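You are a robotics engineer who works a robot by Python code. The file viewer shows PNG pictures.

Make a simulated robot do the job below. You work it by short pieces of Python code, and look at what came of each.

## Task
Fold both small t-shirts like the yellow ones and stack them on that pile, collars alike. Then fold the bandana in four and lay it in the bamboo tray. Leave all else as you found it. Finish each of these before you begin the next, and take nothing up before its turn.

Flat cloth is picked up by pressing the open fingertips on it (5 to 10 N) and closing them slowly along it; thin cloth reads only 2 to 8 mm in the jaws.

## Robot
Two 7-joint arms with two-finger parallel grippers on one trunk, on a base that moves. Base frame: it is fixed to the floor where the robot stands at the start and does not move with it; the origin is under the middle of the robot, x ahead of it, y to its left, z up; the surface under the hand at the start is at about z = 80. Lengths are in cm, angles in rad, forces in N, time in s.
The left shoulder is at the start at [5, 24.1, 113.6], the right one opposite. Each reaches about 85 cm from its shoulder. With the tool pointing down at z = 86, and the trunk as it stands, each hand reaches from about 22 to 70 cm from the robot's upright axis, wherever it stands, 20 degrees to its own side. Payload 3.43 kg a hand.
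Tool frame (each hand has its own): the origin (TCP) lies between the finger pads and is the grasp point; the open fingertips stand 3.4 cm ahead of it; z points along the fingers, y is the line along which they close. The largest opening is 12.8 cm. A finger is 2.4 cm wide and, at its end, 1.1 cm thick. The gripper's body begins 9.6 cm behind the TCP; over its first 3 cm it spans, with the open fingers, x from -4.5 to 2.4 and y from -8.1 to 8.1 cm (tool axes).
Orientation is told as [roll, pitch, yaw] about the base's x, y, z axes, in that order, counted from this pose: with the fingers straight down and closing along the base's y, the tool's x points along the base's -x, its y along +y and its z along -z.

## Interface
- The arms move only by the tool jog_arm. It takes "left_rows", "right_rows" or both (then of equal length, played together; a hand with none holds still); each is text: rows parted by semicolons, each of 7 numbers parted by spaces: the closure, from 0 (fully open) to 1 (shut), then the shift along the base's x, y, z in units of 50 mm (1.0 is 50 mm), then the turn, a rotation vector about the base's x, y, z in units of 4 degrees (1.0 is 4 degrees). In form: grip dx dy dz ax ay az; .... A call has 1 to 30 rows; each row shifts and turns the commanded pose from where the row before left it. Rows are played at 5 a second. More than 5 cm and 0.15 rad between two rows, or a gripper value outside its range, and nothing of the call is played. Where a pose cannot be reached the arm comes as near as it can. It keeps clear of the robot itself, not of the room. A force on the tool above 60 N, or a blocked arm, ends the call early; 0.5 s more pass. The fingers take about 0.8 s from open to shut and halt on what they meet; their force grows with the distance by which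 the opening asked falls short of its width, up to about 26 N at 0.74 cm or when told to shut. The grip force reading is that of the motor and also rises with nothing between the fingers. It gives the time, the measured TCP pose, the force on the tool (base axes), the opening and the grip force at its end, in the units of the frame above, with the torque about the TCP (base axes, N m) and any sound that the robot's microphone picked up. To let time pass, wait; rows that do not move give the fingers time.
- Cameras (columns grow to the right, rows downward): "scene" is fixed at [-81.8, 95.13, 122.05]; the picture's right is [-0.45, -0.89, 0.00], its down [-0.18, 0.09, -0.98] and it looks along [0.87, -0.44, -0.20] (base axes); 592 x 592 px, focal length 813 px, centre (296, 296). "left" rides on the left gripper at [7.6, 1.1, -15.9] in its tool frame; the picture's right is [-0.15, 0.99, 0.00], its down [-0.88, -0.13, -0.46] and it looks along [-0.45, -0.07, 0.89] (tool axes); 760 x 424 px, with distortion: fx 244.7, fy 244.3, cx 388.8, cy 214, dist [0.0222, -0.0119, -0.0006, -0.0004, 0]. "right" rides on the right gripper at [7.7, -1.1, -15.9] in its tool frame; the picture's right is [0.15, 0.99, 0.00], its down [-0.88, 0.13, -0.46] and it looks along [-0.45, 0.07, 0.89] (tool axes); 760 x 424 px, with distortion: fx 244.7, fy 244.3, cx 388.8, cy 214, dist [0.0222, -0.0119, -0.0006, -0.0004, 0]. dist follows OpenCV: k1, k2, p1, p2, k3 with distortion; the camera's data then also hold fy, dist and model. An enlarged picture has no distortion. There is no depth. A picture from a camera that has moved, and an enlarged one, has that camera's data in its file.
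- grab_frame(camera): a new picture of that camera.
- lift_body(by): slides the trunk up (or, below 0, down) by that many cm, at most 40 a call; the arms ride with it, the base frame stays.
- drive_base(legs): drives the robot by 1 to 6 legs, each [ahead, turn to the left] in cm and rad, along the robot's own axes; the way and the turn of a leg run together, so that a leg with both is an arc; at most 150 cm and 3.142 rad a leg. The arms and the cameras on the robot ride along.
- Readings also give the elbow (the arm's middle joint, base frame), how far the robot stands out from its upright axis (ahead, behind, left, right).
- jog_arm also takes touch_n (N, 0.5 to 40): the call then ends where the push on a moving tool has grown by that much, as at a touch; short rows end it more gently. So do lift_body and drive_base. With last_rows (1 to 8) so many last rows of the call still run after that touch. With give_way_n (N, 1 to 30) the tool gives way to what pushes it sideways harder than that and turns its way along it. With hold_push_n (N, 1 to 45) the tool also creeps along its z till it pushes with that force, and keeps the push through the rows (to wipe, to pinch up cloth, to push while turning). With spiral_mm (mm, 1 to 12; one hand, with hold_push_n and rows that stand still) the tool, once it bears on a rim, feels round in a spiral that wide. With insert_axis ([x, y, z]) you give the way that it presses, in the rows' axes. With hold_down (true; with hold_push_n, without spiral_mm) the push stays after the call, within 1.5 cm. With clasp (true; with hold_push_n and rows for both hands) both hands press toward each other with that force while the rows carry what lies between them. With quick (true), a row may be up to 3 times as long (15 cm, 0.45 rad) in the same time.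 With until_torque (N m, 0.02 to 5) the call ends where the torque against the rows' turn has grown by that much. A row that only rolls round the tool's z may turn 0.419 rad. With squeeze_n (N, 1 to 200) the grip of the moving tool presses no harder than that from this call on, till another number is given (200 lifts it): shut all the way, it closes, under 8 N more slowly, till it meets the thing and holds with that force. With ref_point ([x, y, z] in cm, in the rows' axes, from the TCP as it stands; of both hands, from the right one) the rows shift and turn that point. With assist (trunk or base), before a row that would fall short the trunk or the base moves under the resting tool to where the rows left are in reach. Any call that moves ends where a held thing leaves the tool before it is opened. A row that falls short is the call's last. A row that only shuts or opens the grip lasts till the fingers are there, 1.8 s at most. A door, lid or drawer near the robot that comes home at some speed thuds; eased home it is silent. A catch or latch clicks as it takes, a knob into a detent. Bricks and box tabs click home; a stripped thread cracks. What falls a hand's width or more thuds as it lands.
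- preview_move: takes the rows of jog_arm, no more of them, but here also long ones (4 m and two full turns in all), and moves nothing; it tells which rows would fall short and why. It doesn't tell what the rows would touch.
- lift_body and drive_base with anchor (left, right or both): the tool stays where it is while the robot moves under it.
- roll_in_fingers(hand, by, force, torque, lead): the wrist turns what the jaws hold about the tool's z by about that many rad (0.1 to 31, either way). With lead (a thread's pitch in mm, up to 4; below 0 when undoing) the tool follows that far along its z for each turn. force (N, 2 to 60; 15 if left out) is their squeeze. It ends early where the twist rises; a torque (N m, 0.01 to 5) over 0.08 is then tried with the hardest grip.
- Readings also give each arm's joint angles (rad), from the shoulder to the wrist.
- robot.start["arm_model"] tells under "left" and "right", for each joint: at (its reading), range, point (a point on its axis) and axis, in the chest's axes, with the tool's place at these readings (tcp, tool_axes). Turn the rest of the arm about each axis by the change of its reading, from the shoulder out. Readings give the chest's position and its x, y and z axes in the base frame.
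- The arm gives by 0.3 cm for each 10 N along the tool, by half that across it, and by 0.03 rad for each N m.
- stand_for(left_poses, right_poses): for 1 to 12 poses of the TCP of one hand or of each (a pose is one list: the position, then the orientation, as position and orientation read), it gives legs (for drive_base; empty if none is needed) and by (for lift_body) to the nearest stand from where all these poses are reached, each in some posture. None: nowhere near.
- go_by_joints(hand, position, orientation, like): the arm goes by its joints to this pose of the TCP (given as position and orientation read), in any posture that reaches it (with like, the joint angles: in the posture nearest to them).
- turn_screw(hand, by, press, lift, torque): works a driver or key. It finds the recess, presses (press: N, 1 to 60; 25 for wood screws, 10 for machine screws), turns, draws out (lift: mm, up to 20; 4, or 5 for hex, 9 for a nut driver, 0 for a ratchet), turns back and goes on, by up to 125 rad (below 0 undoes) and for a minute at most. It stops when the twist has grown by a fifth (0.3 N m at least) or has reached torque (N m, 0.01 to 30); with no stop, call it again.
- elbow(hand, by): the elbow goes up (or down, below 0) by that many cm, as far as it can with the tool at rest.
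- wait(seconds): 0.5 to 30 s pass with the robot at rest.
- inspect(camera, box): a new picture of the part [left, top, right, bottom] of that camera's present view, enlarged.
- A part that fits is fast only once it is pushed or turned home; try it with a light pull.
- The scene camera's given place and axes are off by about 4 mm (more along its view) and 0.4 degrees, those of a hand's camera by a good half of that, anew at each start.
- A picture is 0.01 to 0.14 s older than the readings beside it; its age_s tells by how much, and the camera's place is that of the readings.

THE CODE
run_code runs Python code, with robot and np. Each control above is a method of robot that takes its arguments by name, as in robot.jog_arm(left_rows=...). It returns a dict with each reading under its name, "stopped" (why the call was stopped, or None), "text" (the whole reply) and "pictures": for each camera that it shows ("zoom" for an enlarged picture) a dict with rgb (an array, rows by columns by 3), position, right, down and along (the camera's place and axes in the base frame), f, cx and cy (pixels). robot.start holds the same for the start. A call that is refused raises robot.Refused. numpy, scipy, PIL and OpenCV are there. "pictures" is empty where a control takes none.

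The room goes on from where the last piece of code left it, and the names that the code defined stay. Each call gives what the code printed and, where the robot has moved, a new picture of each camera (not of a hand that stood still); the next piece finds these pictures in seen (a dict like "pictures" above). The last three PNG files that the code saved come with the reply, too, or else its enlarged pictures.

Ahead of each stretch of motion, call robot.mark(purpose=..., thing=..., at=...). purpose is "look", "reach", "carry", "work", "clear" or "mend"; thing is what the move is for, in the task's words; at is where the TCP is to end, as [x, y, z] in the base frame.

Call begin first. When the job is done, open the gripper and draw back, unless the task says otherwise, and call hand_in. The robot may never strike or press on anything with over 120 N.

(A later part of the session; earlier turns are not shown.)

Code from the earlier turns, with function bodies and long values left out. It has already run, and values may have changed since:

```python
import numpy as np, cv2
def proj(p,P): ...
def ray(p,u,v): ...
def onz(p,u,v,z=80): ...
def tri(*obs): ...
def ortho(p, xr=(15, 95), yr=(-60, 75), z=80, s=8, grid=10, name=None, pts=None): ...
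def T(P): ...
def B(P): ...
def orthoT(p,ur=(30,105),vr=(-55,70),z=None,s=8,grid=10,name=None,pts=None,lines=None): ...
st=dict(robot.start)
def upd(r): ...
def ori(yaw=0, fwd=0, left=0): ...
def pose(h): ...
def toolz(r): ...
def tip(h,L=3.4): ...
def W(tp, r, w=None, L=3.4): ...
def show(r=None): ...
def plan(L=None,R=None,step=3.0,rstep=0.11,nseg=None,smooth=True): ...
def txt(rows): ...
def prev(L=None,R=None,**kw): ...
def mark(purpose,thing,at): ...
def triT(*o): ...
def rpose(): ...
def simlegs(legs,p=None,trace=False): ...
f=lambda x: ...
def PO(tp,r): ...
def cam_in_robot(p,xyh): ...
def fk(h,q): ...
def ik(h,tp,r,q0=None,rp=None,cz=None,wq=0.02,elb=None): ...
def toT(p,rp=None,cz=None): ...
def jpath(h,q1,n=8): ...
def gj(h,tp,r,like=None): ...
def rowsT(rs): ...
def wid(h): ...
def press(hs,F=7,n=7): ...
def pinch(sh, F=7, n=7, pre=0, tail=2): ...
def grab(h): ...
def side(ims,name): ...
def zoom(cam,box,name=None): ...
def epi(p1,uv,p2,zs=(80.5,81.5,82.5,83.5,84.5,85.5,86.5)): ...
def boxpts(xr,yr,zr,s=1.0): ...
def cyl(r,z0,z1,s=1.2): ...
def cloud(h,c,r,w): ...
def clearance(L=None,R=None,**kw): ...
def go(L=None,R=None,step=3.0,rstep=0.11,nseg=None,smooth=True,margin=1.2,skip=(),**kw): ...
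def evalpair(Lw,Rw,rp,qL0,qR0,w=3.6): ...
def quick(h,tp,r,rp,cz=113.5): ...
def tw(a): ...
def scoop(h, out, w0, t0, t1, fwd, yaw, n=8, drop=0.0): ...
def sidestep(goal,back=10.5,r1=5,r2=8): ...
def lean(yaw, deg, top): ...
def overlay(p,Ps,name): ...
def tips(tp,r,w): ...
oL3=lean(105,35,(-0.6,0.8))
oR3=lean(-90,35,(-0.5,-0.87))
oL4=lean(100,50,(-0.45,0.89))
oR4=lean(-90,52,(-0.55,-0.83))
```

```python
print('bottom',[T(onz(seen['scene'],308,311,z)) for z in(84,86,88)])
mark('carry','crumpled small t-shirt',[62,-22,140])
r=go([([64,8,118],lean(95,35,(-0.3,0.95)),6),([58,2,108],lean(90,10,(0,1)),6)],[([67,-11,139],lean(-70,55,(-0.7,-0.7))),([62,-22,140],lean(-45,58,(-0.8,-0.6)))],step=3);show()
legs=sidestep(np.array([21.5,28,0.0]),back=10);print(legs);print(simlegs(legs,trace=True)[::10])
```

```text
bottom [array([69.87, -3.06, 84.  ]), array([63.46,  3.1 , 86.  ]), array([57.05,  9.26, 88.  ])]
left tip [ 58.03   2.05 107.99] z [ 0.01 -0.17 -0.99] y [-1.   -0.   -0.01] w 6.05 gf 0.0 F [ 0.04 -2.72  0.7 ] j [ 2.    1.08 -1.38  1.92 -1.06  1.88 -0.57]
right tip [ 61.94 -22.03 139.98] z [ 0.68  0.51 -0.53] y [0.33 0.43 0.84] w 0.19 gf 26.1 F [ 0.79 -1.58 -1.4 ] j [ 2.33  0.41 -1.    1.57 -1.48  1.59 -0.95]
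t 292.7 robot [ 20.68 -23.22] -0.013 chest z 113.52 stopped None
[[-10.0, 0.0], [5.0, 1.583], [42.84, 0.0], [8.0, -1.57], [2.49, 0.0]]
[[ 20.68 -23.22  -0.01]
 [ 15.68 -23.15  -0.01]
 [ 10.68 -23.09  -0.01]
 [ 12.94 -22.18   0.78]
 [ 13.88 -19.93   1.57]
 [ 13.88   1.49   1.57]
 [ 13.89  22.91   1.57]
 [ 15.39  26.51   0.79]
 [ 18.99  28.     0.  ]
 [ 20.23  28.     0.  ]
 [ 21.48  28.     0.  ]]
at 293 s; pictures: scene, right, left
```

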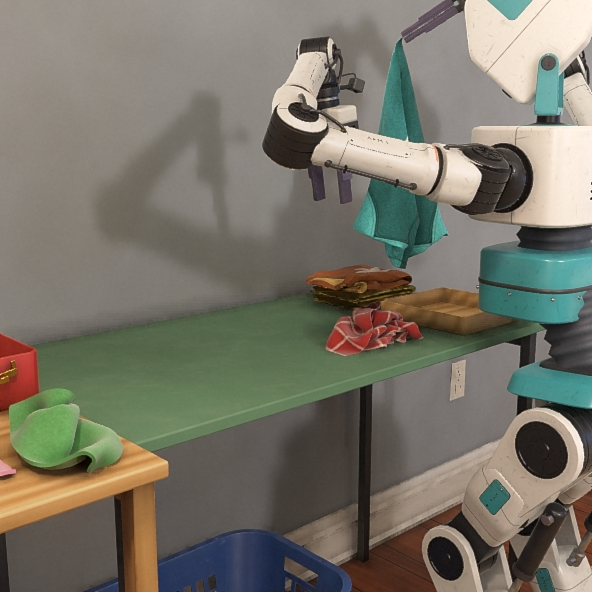

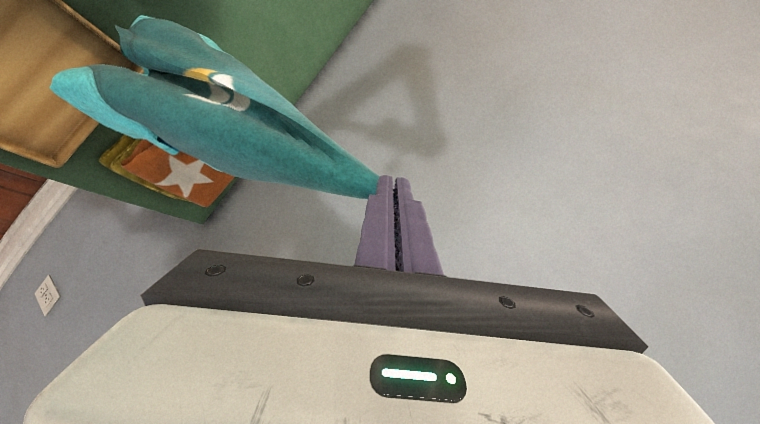

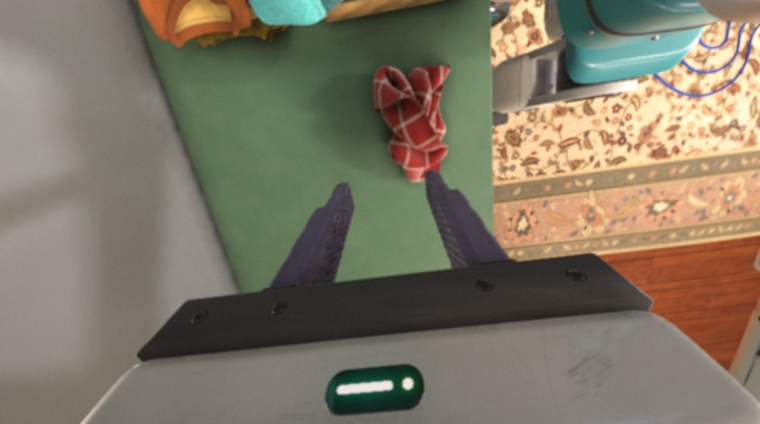

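```python
lo,e=triT((seen['scene'],402,268),(seen['right'],118,28));print(lo,e)
if lo[2]>90.3:
    mark('carry','crumpled small t-shirt',[63,29,140])
    r=upd(robot.drive_base(legs=legs));upd(robot.wait(seconds=1.0));show()
    Qs=zoom('scene',[80,10,340,330],'s.png')
```

```text
[ 58.2  -19.83  92.78] [0.05, 0.05]
left tip [ 59.02  52.35 108.01] z [-0.   -0.17 -0.99] y [-1.    0.01 -0.  ] w 6.05 gf 0.0 F [-0.04 -3.01 -0.6 ] j [ 2.02  1.08 -1.41  1.91 -1.05  1.87 -0.58]
right tip [ 62.71  28.28 139.95] z [ 0.68  0.5  -0.53] y [0.34 0.42 0.84] w 0.15 gf 26.0 F [ 1.13 -1.47 -1.4 ] j [ 2.33  0.41 -1.    1.57 -1.48  1.58 -0.95]
t 307.1 robot [21.84 27.9 ] -0.029 chest z 113.56 stopped None
at 308 s; pictures: scene, right, left, s.png
```

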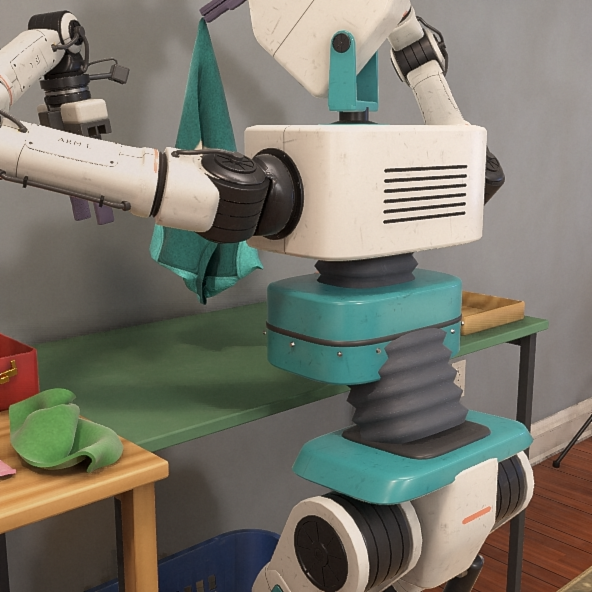

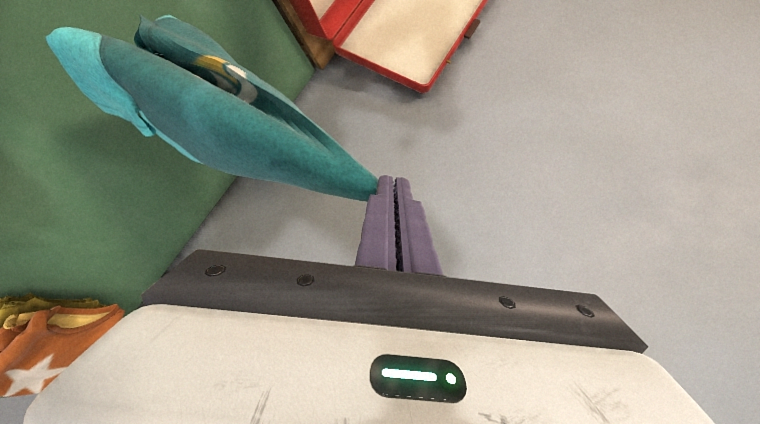

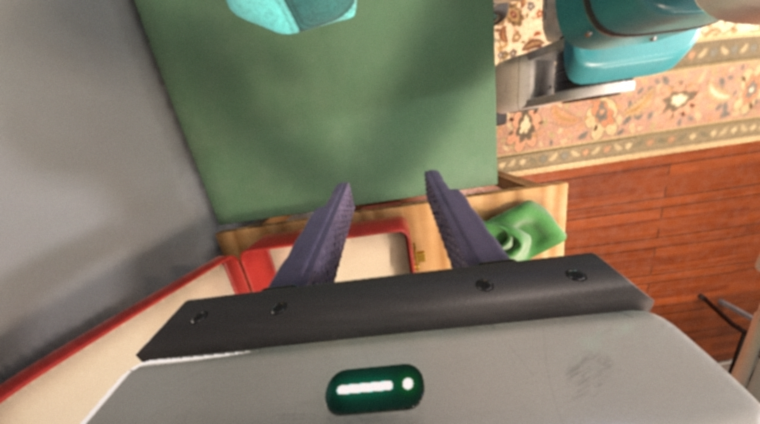

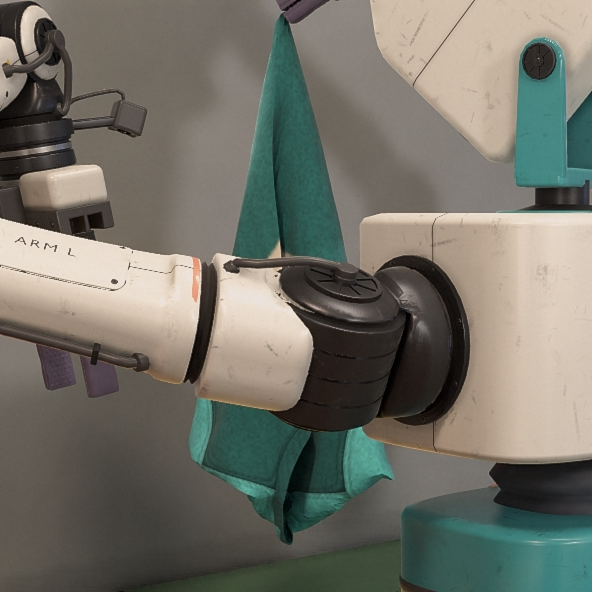

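```python
mark('mend','crumpled small t-shirt, lay it back side up',[50,37,83])
Rw=[([83,17,131],lean(-45,55,(-0.85,-0.5))),([81,18.5,123],lean(-45,52,(-0.85,-0.5))),([66,27,104],lean(-48,35,(-0.6,-0.8))),([49,37,84],lean(-55,20,(0.2,-1)))]
Lw=[([59,58,111],lean(90,12,(0,1)),6),(None,None),(None,None),([62,58,108],lean(90,14,(0,1)),6)]
r=go(Lw,Rw,step=3.2);show()
Qr=grab('right');Ql=grab('left')
Qs=zoom('scene',[130,270,310,430],'s.png')
```

```text
Traceback (most recent call last):
  File "code105", line 5, in <module>
    r=go(Lw,Rw,step=3.2);show()
  File "code60", line 45, in go
    return _go(L,R,step,rstep,nseg,smooth,**kw)
  File "code25", line 6, in go
    assert np.linalg.norm(o[h][:,1:4],axis=1).max()<=(3 if kw.get('quick') else 1.0),('too long',np.linalg.norm(o[h][:,1:4],axis=1).max())
           ^^^^^^^^^^^^^^^^^^^^^^^^^^^^^^^^^^^^^^^^^^^^^^^^^^^^^^^^^^^^^^^^^^^^^^^^^
AssertionError: ('too long', np.float64(1.054394488899347))
at 308 s; pictures: none, as the robot has not moved
```

```python
r=go(Lw,Rw,step=2.7);show()
Qr=grab('right');Ql=grab('left')
Qs=zoom('scene',[130,270,310,430],'s.png')
```

```text
left tip [ 62.06  58.01 108.04] z [ 0.   -0.23 -0.97] y [-1.  0. -0.] w 6.05 gf 0.0 F [-1.87 -2.48  0.8 ] j [ 1.96  1.17 -1.38  1.74 -1.1   1.92 -0.81]
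right tip [48.95 36.99 83.95] z [-0.07  0.33 -0.94] y [0.82 0.55 0.13] w 0.13 gf 25.4 F [ 2.39 -2.88 -0.7 ] j [ 1.4   0.21 -1.57  2.05 -1.75  1.27 -0.36]
t 319.6 robot [21.84 27.9 ] -0.029 chest z 113.55 stopped None
at 320 s; pictures: scene, right, left, s.png
```

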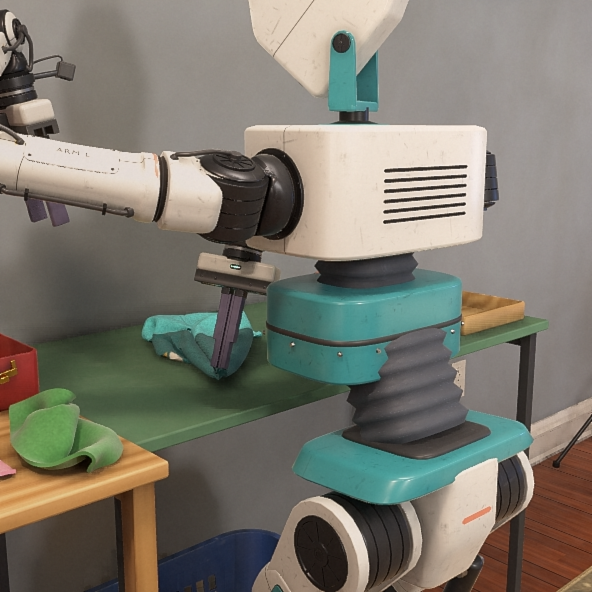

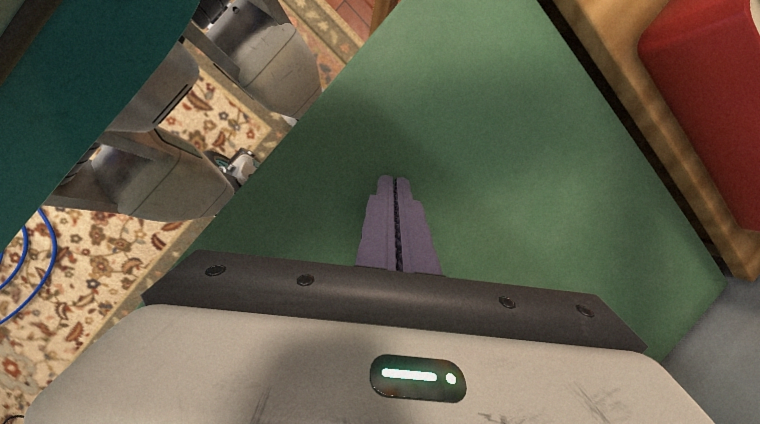

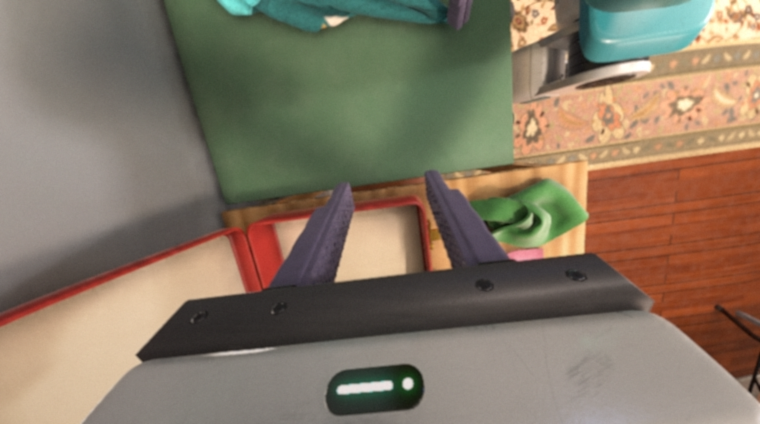

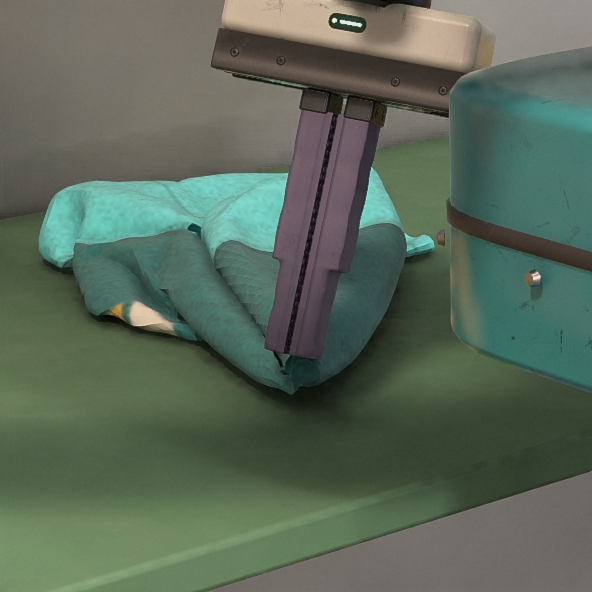

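```python
mark('reach','crumpled small t-shirt, both hem corners',[64,20,101])
Rw=[([48.5,37.2,82.8],None,0),([48,37.4,83.4],None,3),([50,33,93],lean(-65,15,(0.2,-1)),6),([63,21,102],lean(-90,12,(0,-1)),9)]
Lw=[(None,None),(None,None),([62,54,106],None,6),([63,44,103],lean(90,22,(0,1)),8)]
r=go(Lw,Rw,step=3,nseg=[1,3,0,0]);show()
Qr=zoom('right',[270,0,560,260],'r.png');Ql=zoom('left',[230,0,520,260],'l.png')
Qs=zoom('scene',[130,290,290,410],'s.png')
```

```text
left tip [ 62.92  43.94 102.95] z [-0.   -0.38 -0.92] y [-1.  0.  0.] w 8.04 gf 0.0 F [-0.82 -2.47 -0.7 ] j [ 1.83  1.01 -1.41  1.9  -1.09  1.55 -0.57]
right tip [ 63.03  20.9  102.05] z [-0.    0.21 -0.98] y [ 1.  0. -0.] w 9.01 gf 0.1 F [ 2.65 -3.79 -0.1 ] j [ 1.71  0.53 -1.26  1.78 -1.3   1.71 -0.29]
t 323.3 robot [21.84 27.9 ] -0.029 chest z 113.52 stopped None
at 323 s; pictures: scene, right, left, r.png, l.png, s.png
```

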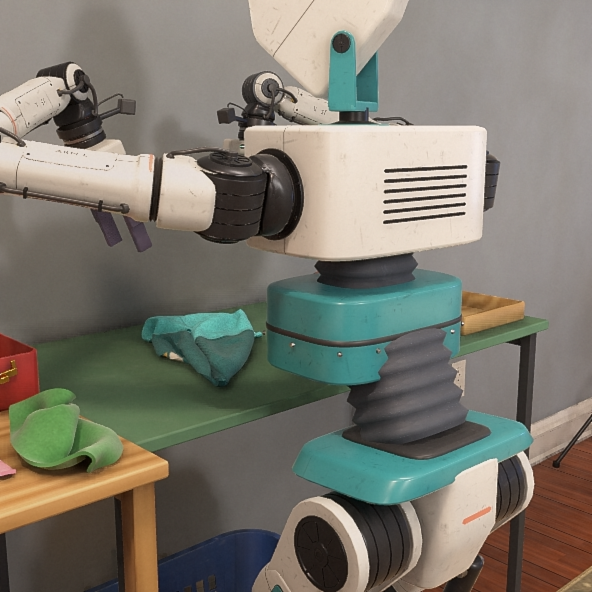

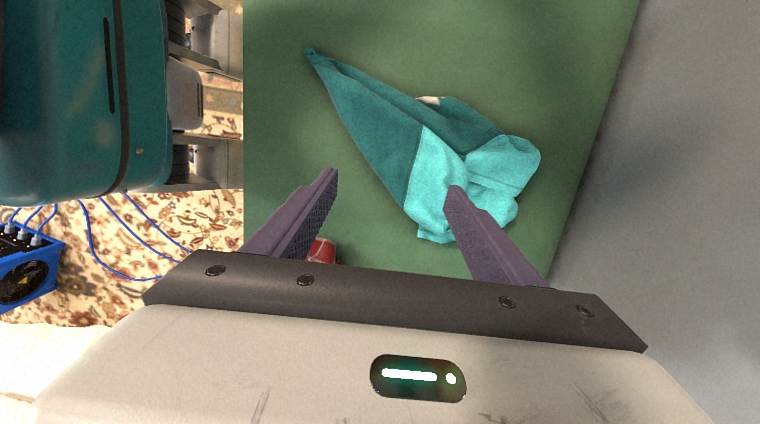

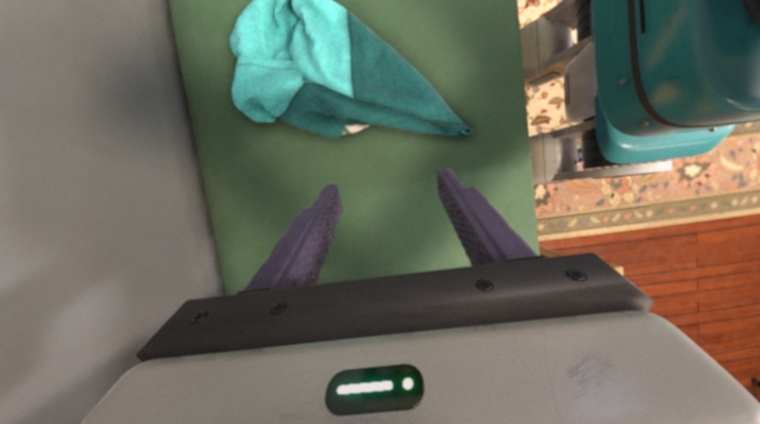

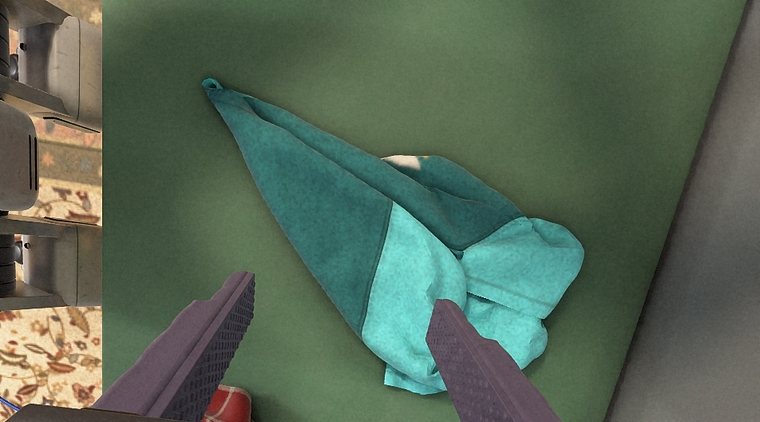

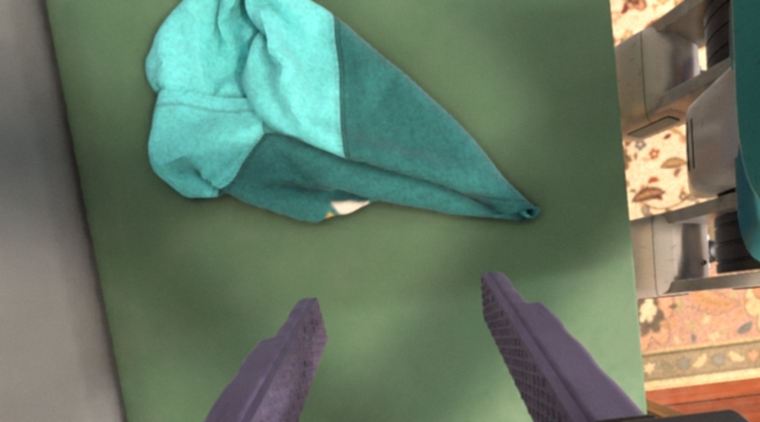

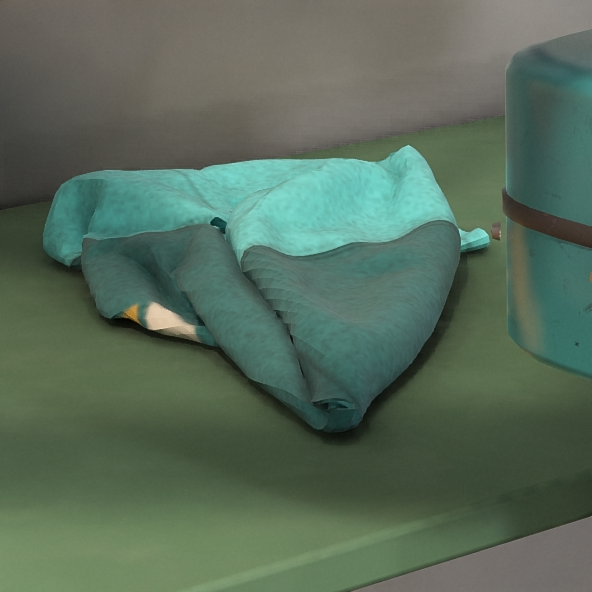

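```python
print('seam end',triT((Qr,395,202),(Ql,345,157),(Qs,244,250)))
print('seam other',triT((Qr,362,335),(Ql,336,14),(Qs,458,228)))
print('underarm?',triT((Qr,462,252),(Ql,264,133),(Qs,212,226)))
print('grip',triT((Qr,211,83),(Ql,530,211)))
Qr2=zoom('right',[370,80,550,250],'r.png')
orthoT(Qr,ur=(44,94),vr=(2,48),z=83,s=17,grid=5,name='o.png')
```

```text
seam end (array([67.45, 28.37, 84.18]), [0.31, 0.17, 0.25])
seam other (array([66.53, 15.19, 83.29]), [0.52, 0.27, 0.27])
underarm? (array([74.98, 24.86, 83.52]), [0.23, 0.1, 0.19])
grip (array([50.15, 35.84, 82.82]), [0.06, 0.06])
at 323 s; pictures: r.png, o.png
```

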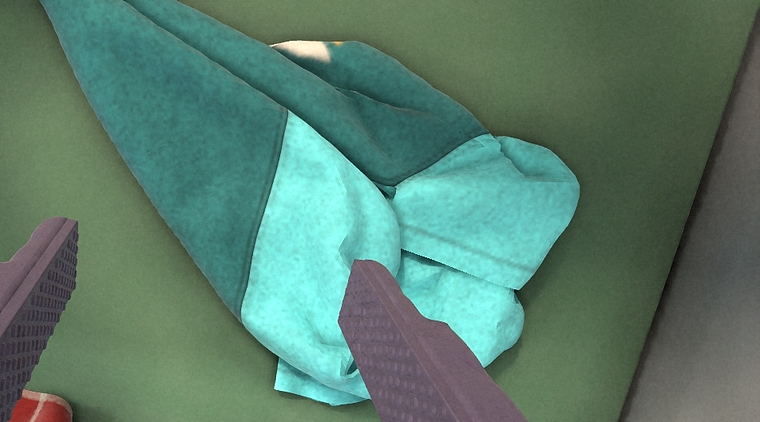

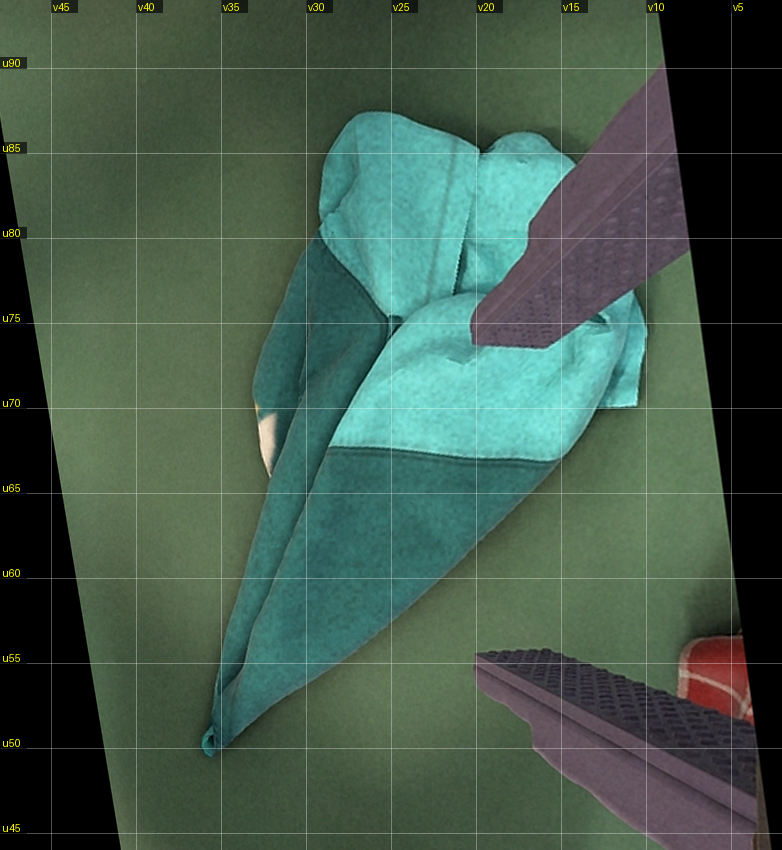

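```python
o_=ori(-25)
mark('mend','crumpled small t-shirt, open the top wing',[54,17.5,83])
r=go(R=[([66,26.5,90],ori(-35),4.4),([66.8,27.5,82.5],o_,4.2)],step=2.6,rstep=0.13)
r=pinch({'right':(-0.2,-0.5)},F=None,n=5);show()
if st['right_width']>0.1:
    r=go(R=[([65.5,26,88],o_),([61,22.5,91],ori(-35))],step=2);show()
Qr=zoom('right',[230,30,590,270],'r.png');Ql=zoom('left',[230,0,520,260],'l.png')
Qs=zoom('scene',[130,260,290,410],'s.png')
```

```text
left tip [ 62.92  43.98 102.94] z [-0.   -0.38 -0.92] y [-1. -0.  0.] w 8.04 gf 0.0 F [-1.14 -3.21 -1.  ] j [ 1.83  1.01 -1.41  1.9  -1.09  1.55 -0.57]
right tip [66.62 27.03 82.51] z [ 0.01  0.   -1.  ] y [0.42 0.91 0.  ] w 0.32 gf 3.1 F [ 1.15 -1.06 -0.5 ] j [ 1.46  0.2  -1.55  1.53 -1.69  1.55 -1.41]
t 327.6 robot [21.84 27.9 ] -0.029 chest z 113.52 stopped None
left tip [ 62.92  43.98 102.93] z [-0.   -0.38 -0.92] y [-1.  0.  0.] w 8.04 gf 0.0 F [-0.55 -2.96 -0.3 ] j [ 1.83  1.01 -1.42  1.91 -1.09  1.55 -0.57]
right tip [60.98 22.47 90.96] z [-0. -0. -1.] y [ 0.58  0.82 -0.  ] w 0.32 gf 3.4 F [ 1.42 -1.56 -0.9 ] j [ 1.59  0.38 -1.45  1.85 -1.52  1.69 -1.09]
t 329.5 robot [21.84 27.9 ] -0.029 chest z 113.62 stopped None
at 330 s; pictures: scene, right, r.png, l.png, s.png
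```

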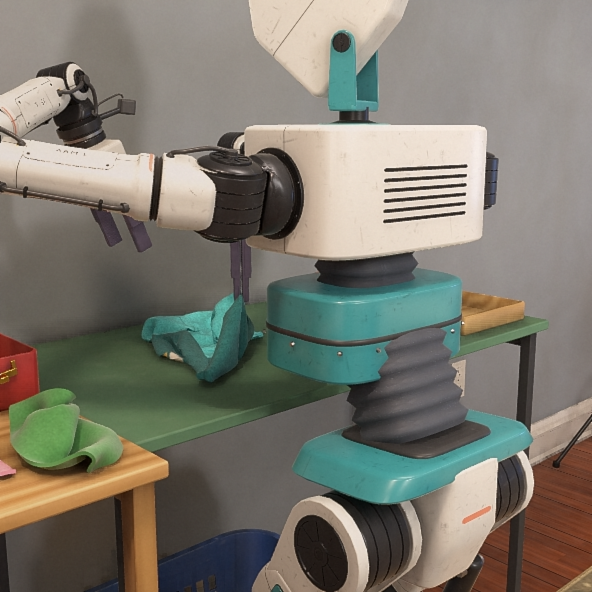

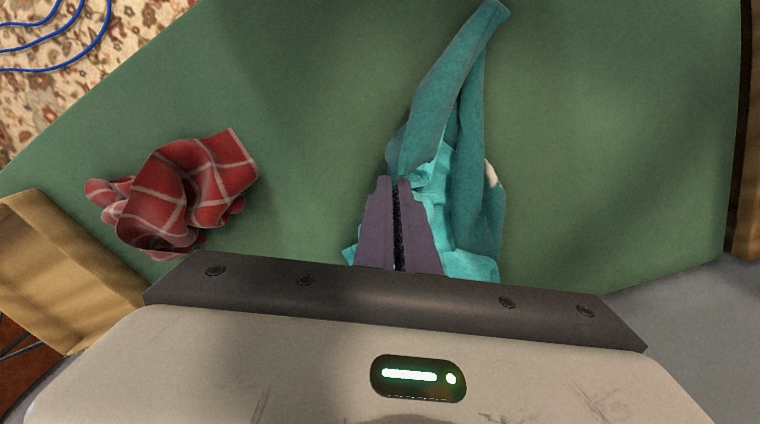

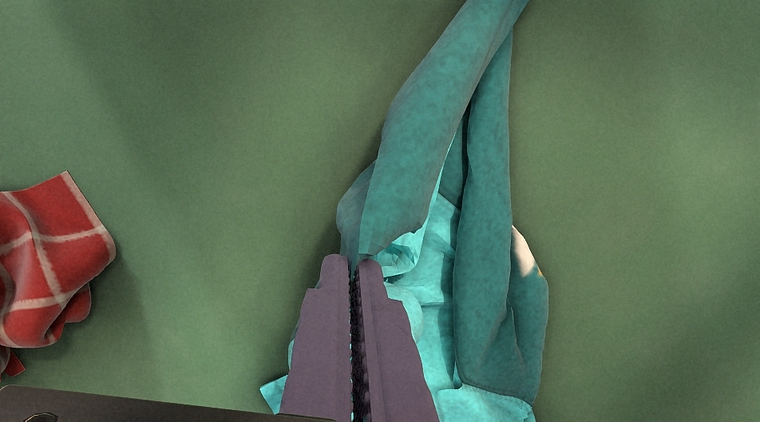

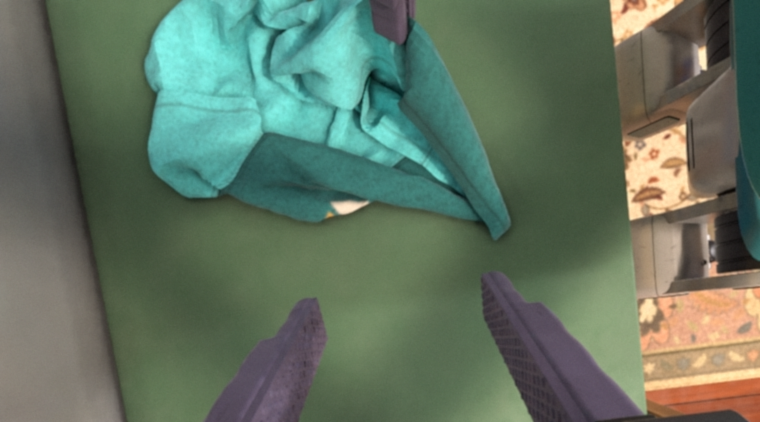

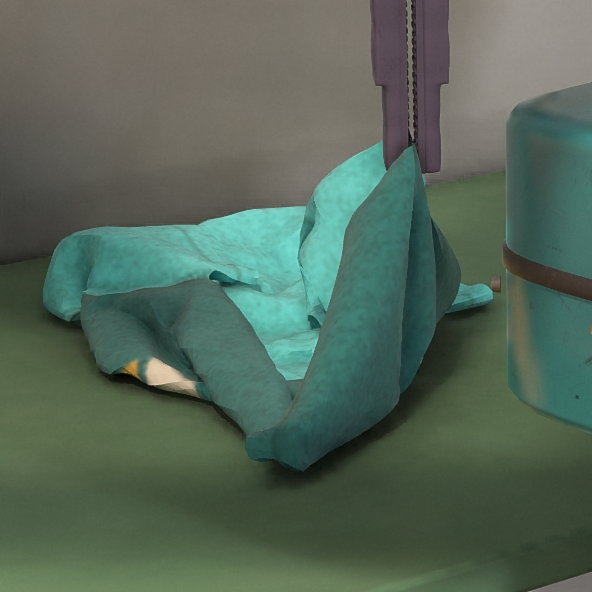

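```python
show()
import inspect as _i
ps=grab('scene');pl=grab('left');pr=grab('right')
from PIL import Image
Image.fromarray(ps['rgb']).save('s.png');Image.fromarray(pl['rgb']).save('l.png');Image.fromarray(pr['rgb']).save('r.png')
```

```text
left tip [ 62.92  43.98 102.93] z [-0.   -0.38 -0.92] y [-1.  0.  0.] w 8.04 gf 0.0 F [-0.55 -2.96 -0.3 ] j [ 1.83  1.01 -1.42  1.91 -1.09  1.55 -0.57]
right tip [60.98 22.47 90.96] z [-0. -0. -1.] y [ 0.58  0.82 -0.  ] w 0.32 gf 3.4 F [ 1.42 -1.56 -0.9 ] j [ 1.59  0.38 -1.45  1.85 -1.52  1.69 -1.09]
t 329.5 robot [21.84 27.9 ] -0.029 chest z 113.62 stopped None
at 330 s; pictures: s.png, l.png, r.png
```

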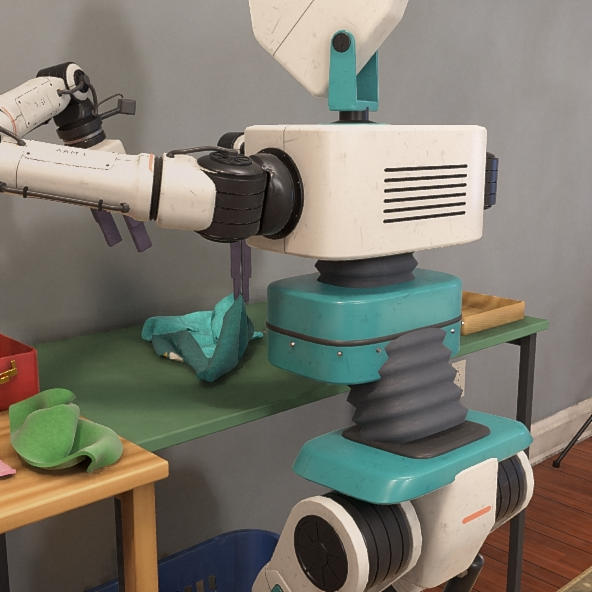

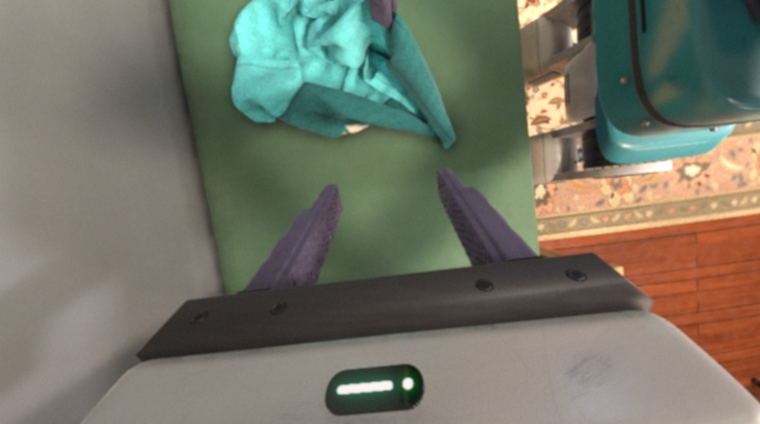

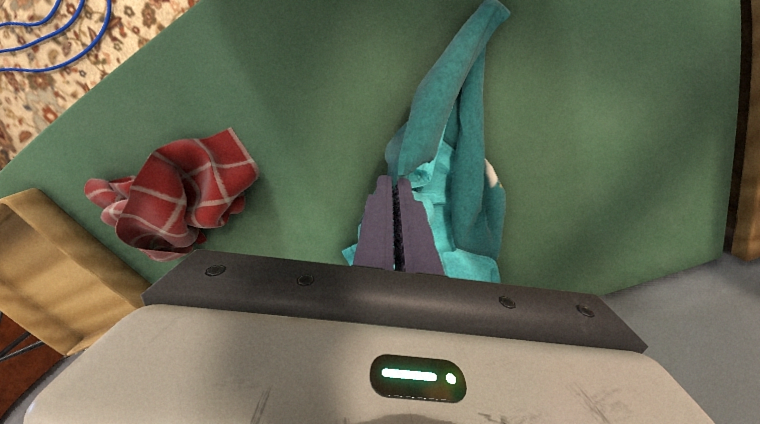

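```python
Qs=zoom('scene',[130,260,290,400],'qs.png')
Ql=zoom('left',[220,0,470,170],'ql.png')
Qr=zoom('right',[320,0,560,290],'qr.png')
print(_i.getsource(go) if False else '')
```

```text
at 330 s; pictures: qs.png, ql.png, qr.png
```

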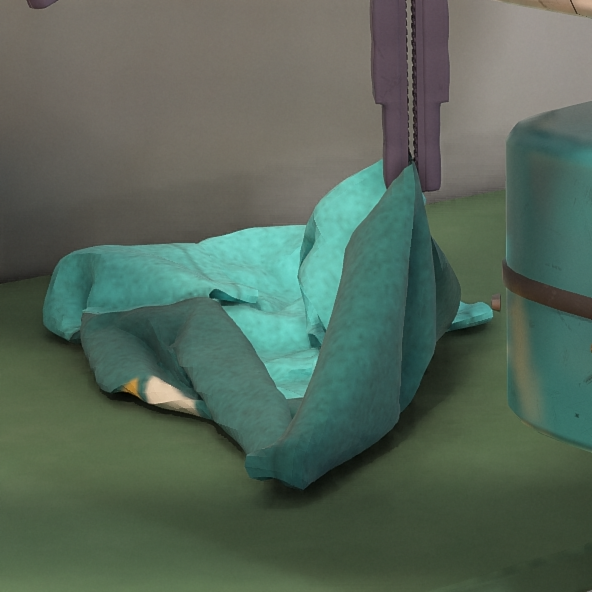

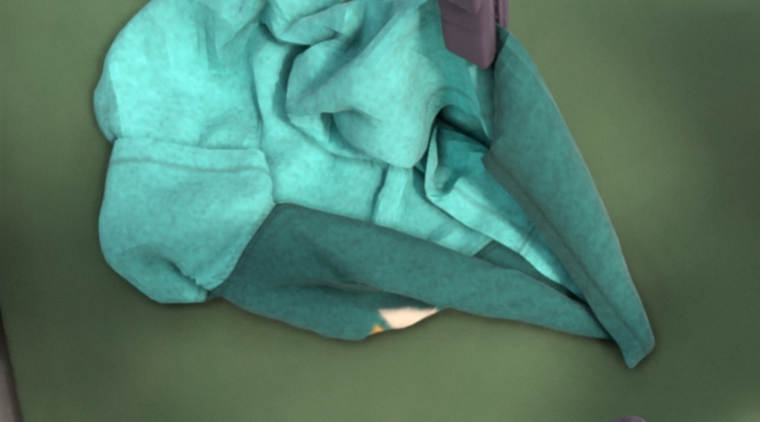

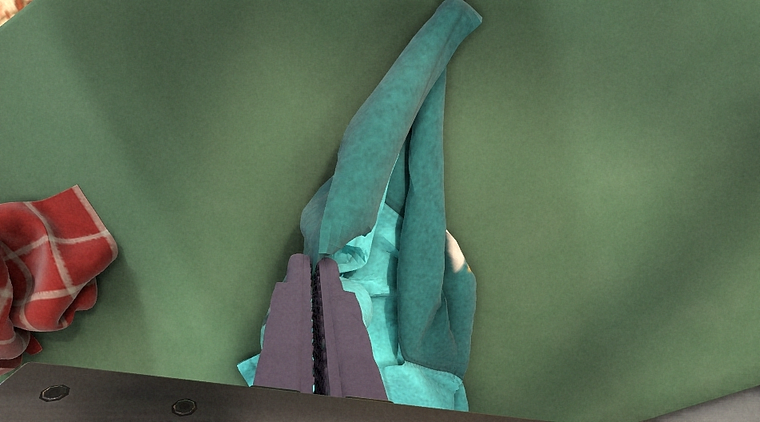

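```python
print('underarm',triT((Ql,278,205),(Qr,400,358),(Qs,215,298)))
print('corner C',triT((Ql,487,155),(Qr,378,228)))
print('boundary',triT((Ql,492,241),(Qr,386,203)))
print('apex',triT((Ql,633,366),(Qr,482,18),(Qs,247,468)))
print('apex2',triT((Ql,654,345),(Qr,458,-2),(Qs,305,488)))
print('print',triT((Ql,378,328),(Qr,470,270),(Qs,125,388)))
for uv in [(400,228),(450,245),(480,256),(520,275),(560,298)]:
    print(uv,[np.round(T(onz(Ql,*uv,z))[:2],1) for z in (82,83,84,85)])
for uv in [(398,280),(401,230),(408,200),(411,150)]:
    print('r',uv,[np.round(T(onz(Qr,*uv,z))[:2],1) for z in (82,83,84,85)])
Ql2=zoom('left',[345,50,465,160],'ql2.png')
Qr2=zoom('right',[385,60,495,230],'qr2.png')
```

```text
underarm (array([74.59, 25.01, 83.63]), [0.27, 0.26, 0.23])
corner C (array([61.03, 27.21, 89.48]), [0.37, 0.37])
boundary (array([61.47, 28.98, 82.73]), [0.17, 0.17])
apex (array([53.5 , 38.21, 82.11]), [0.25, 0.3, 0.17])
apex2 (array([51.68, 36.98, 81.43]), [0.32, 0.74, 0.59])
print (array([70.06, 33.33, 81.48]), [0.43, 0.28, 0.23])
(400, 228) [array([67.5, 26.9]), array([67.4, 27.3]), array([67.3, 27.7]), array([67.1, 28.1])]
(450, 245) [array([64.4, 28.4]), array([64.3, 28.8]), array([64.3, 29.2]), array([64.2, 29.6])]
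(480, 256) [array([62.5, 29.4]), array([62.5, 29.8]), array([62.5, 30.2]), array([62.5, 30.5])]
(520, 275) [array([60.1, 31. ]), array([60.1, 31.4]), array([60.2, 31.7]), array([60.2, 32. ])]
(560, 298) [array([57.7, 32.9]), array([57.8, 33.2]), array([57.9, 33.4]), array([58. , 33.7])]
r (398, 280) [array([68. , 27.8]), array([67.5, 27.7]), array([67. , 27.6]), array([66.5, 27.6])]
r (401, 230) [array([64. , 29.5]), array([63.7, 29.3]), array([63.3, 29.2]), array([63. , 29.1])]
r (408, 200) [array([62. , 30.7]), array([61.8, 30.6]), array([61.5, 30.4]), array([61.2, 30.2])]
r (411, 150) [array([58.8, 32.1]), array([58.6, 31.9]), array([58.5, 31.7]), array([58.3, 31.5])]
at 330 s; pictures: ql2.png, qr2.png
```

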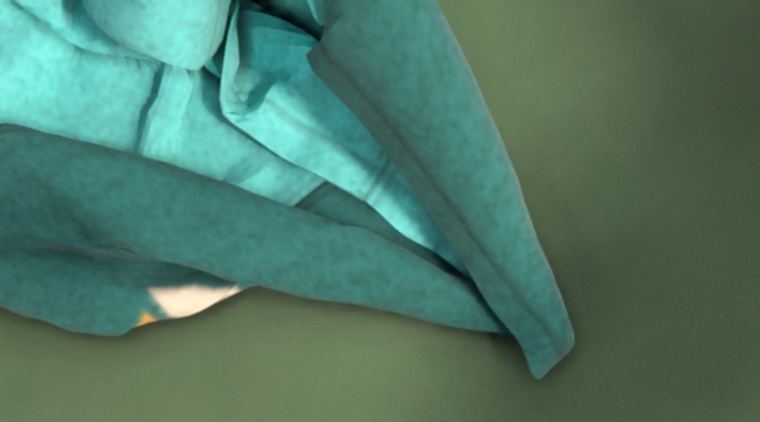

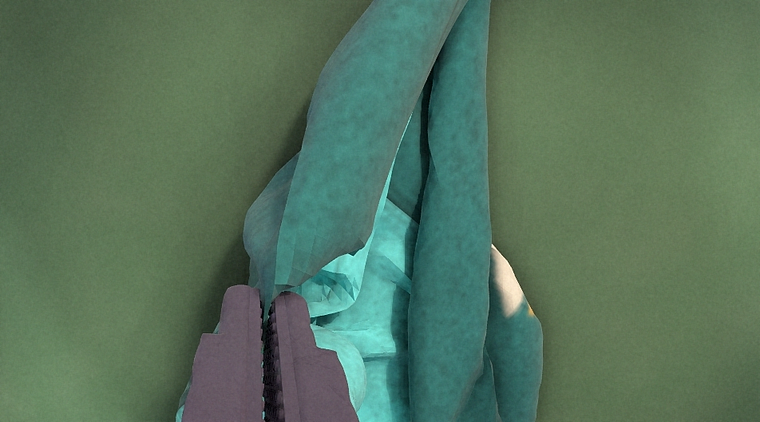

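```python
mark('work','second t-shirt',(53.5,17.5,83))
go(R=[((57,20,89),ori(-45)),((53.5,17.3,83),ori(-55))],
   L=[((63.5,41,99),lean(115,16,(0.3,0.95)),6.5),((64,37,94),lean(140,10,(0.5,0.87)),5)],step=2.2)
show()
Ql=zoom('left',[230,20,560,230],'ql.png')
Qr=zoom('right',[330,60,660,300],'qr.png')
Qs=zoom('scene',[130,260,290,400],'qs.png')
```

```text
left tip [63.99 37.01 94.04] z [-0.09 -0.15 -0.99] y [-0.64 -0.75  0.17] w 5.04 gf 0.0 F [-1.66 -2.85 -0.5 ] j [ 1.84  0.63 -1.68  1.79 -1.21  1.47  0.47]
right tip [53.49 17.36 82.96] z [ 0. -0. -1.] y [0.82 0.57 0.  ] w 0.32 gf 3.2 F [ 1.64 -2.25  0.  ] j [ 1.44  0.59 -1.56  2.21 -1.7   1.58 -0.59]
t 332.4 robot [21.84 27.9 ] -0.029 chest z 113.52 stopped None
at 333 s; pictures: scene, right, left, ql.png, qr.png, qs.png
```

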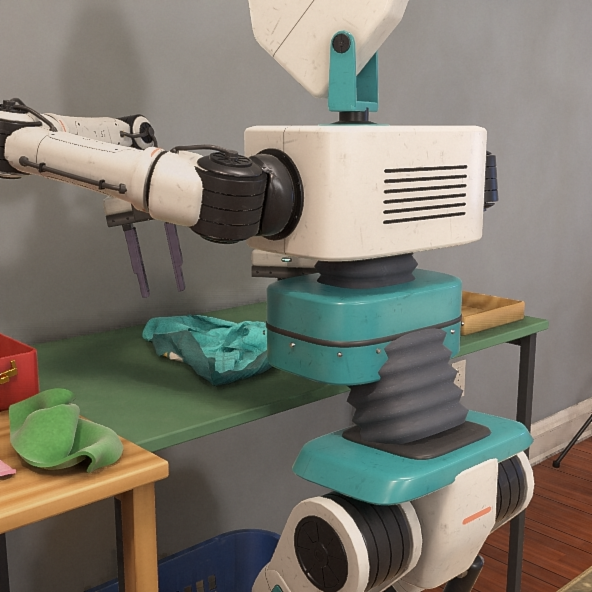

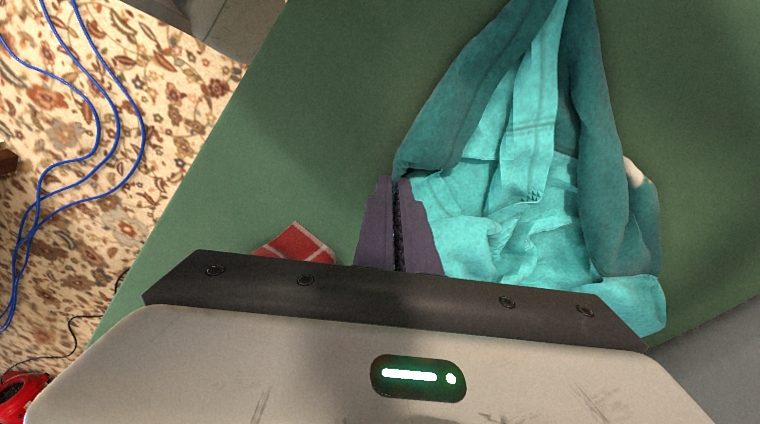

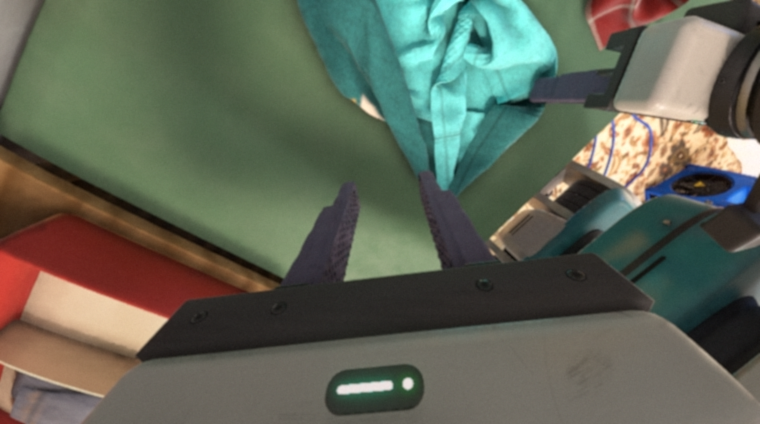

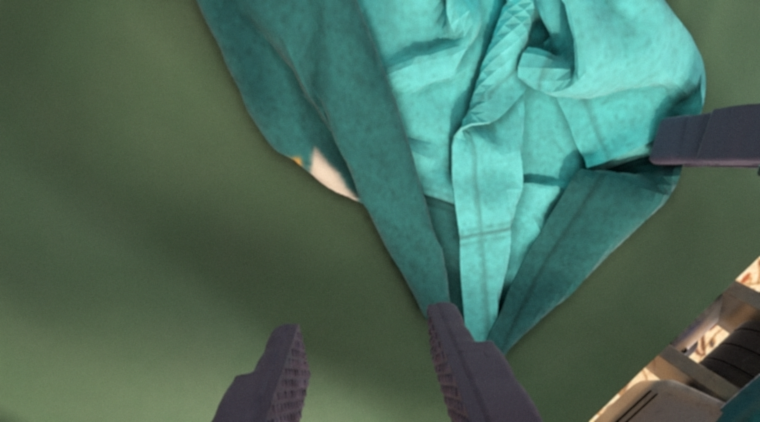

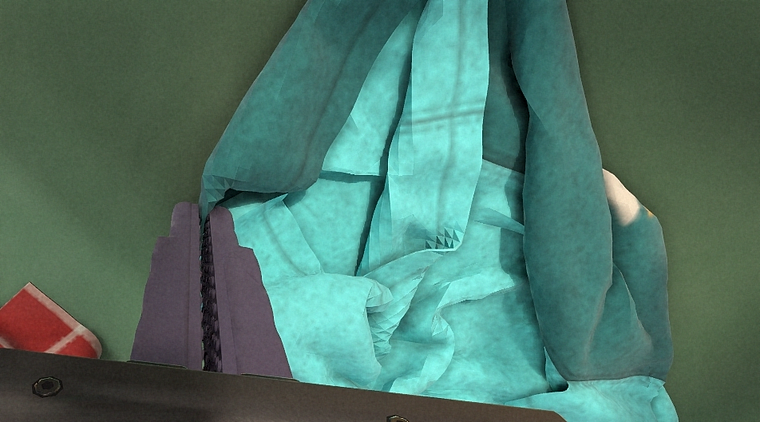

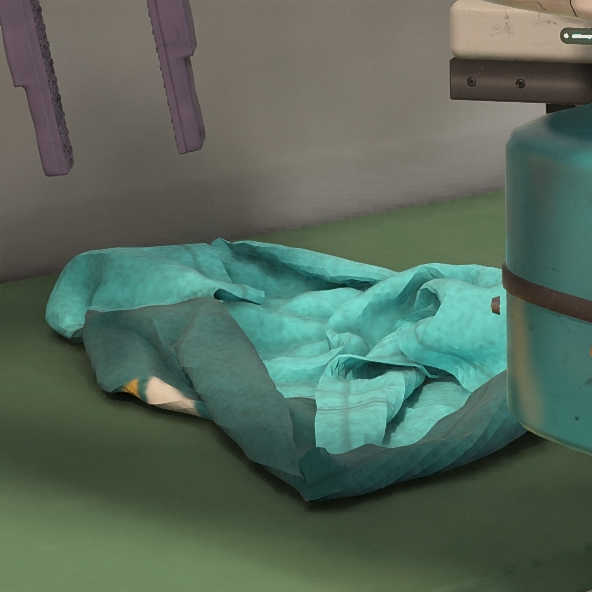

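```python
Z1=zoom('right',[470,0,640,110],'z1.png')
Z2=zoom('right',[440,90,620,200],'z2.png')
Z3=zoom('right',[410,160,610,290],'z3.png')
```

```text
at 333 s; pictures: z1.png, z2.png, z3.png
```

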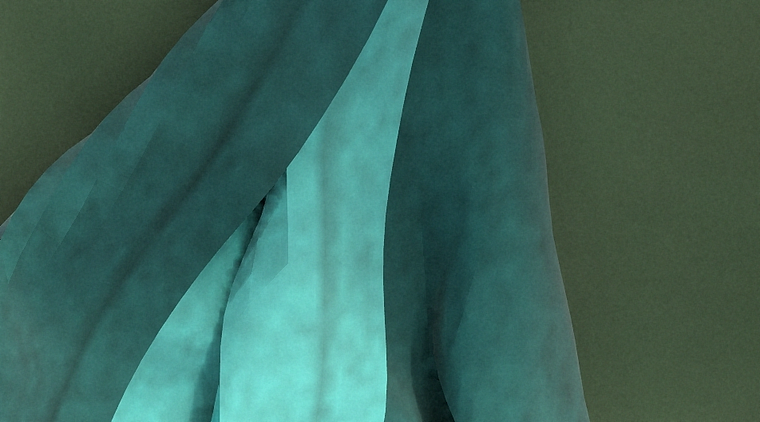

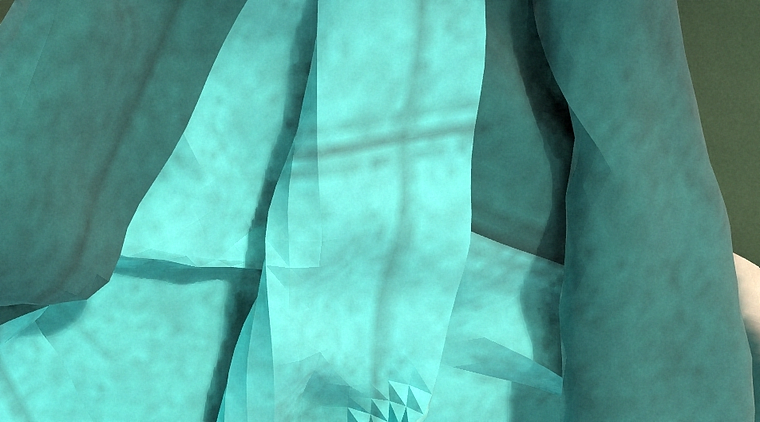

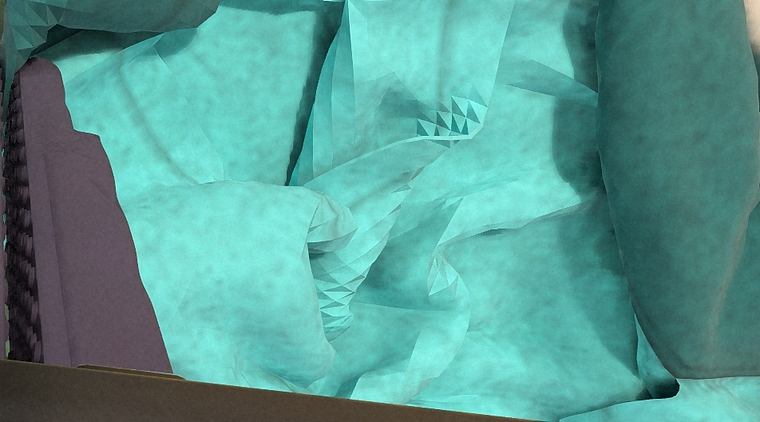

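```python
S1=zoom('scene',[185,305,275,395],'s1.png')
L1=zoom('left',[400,0,570,110],'l1.png')
L2=zoom('left',[380,90,560,205],'l2.png')
```

```text
at 333 s; pictures: s1.png, l1.png, l2.png
```

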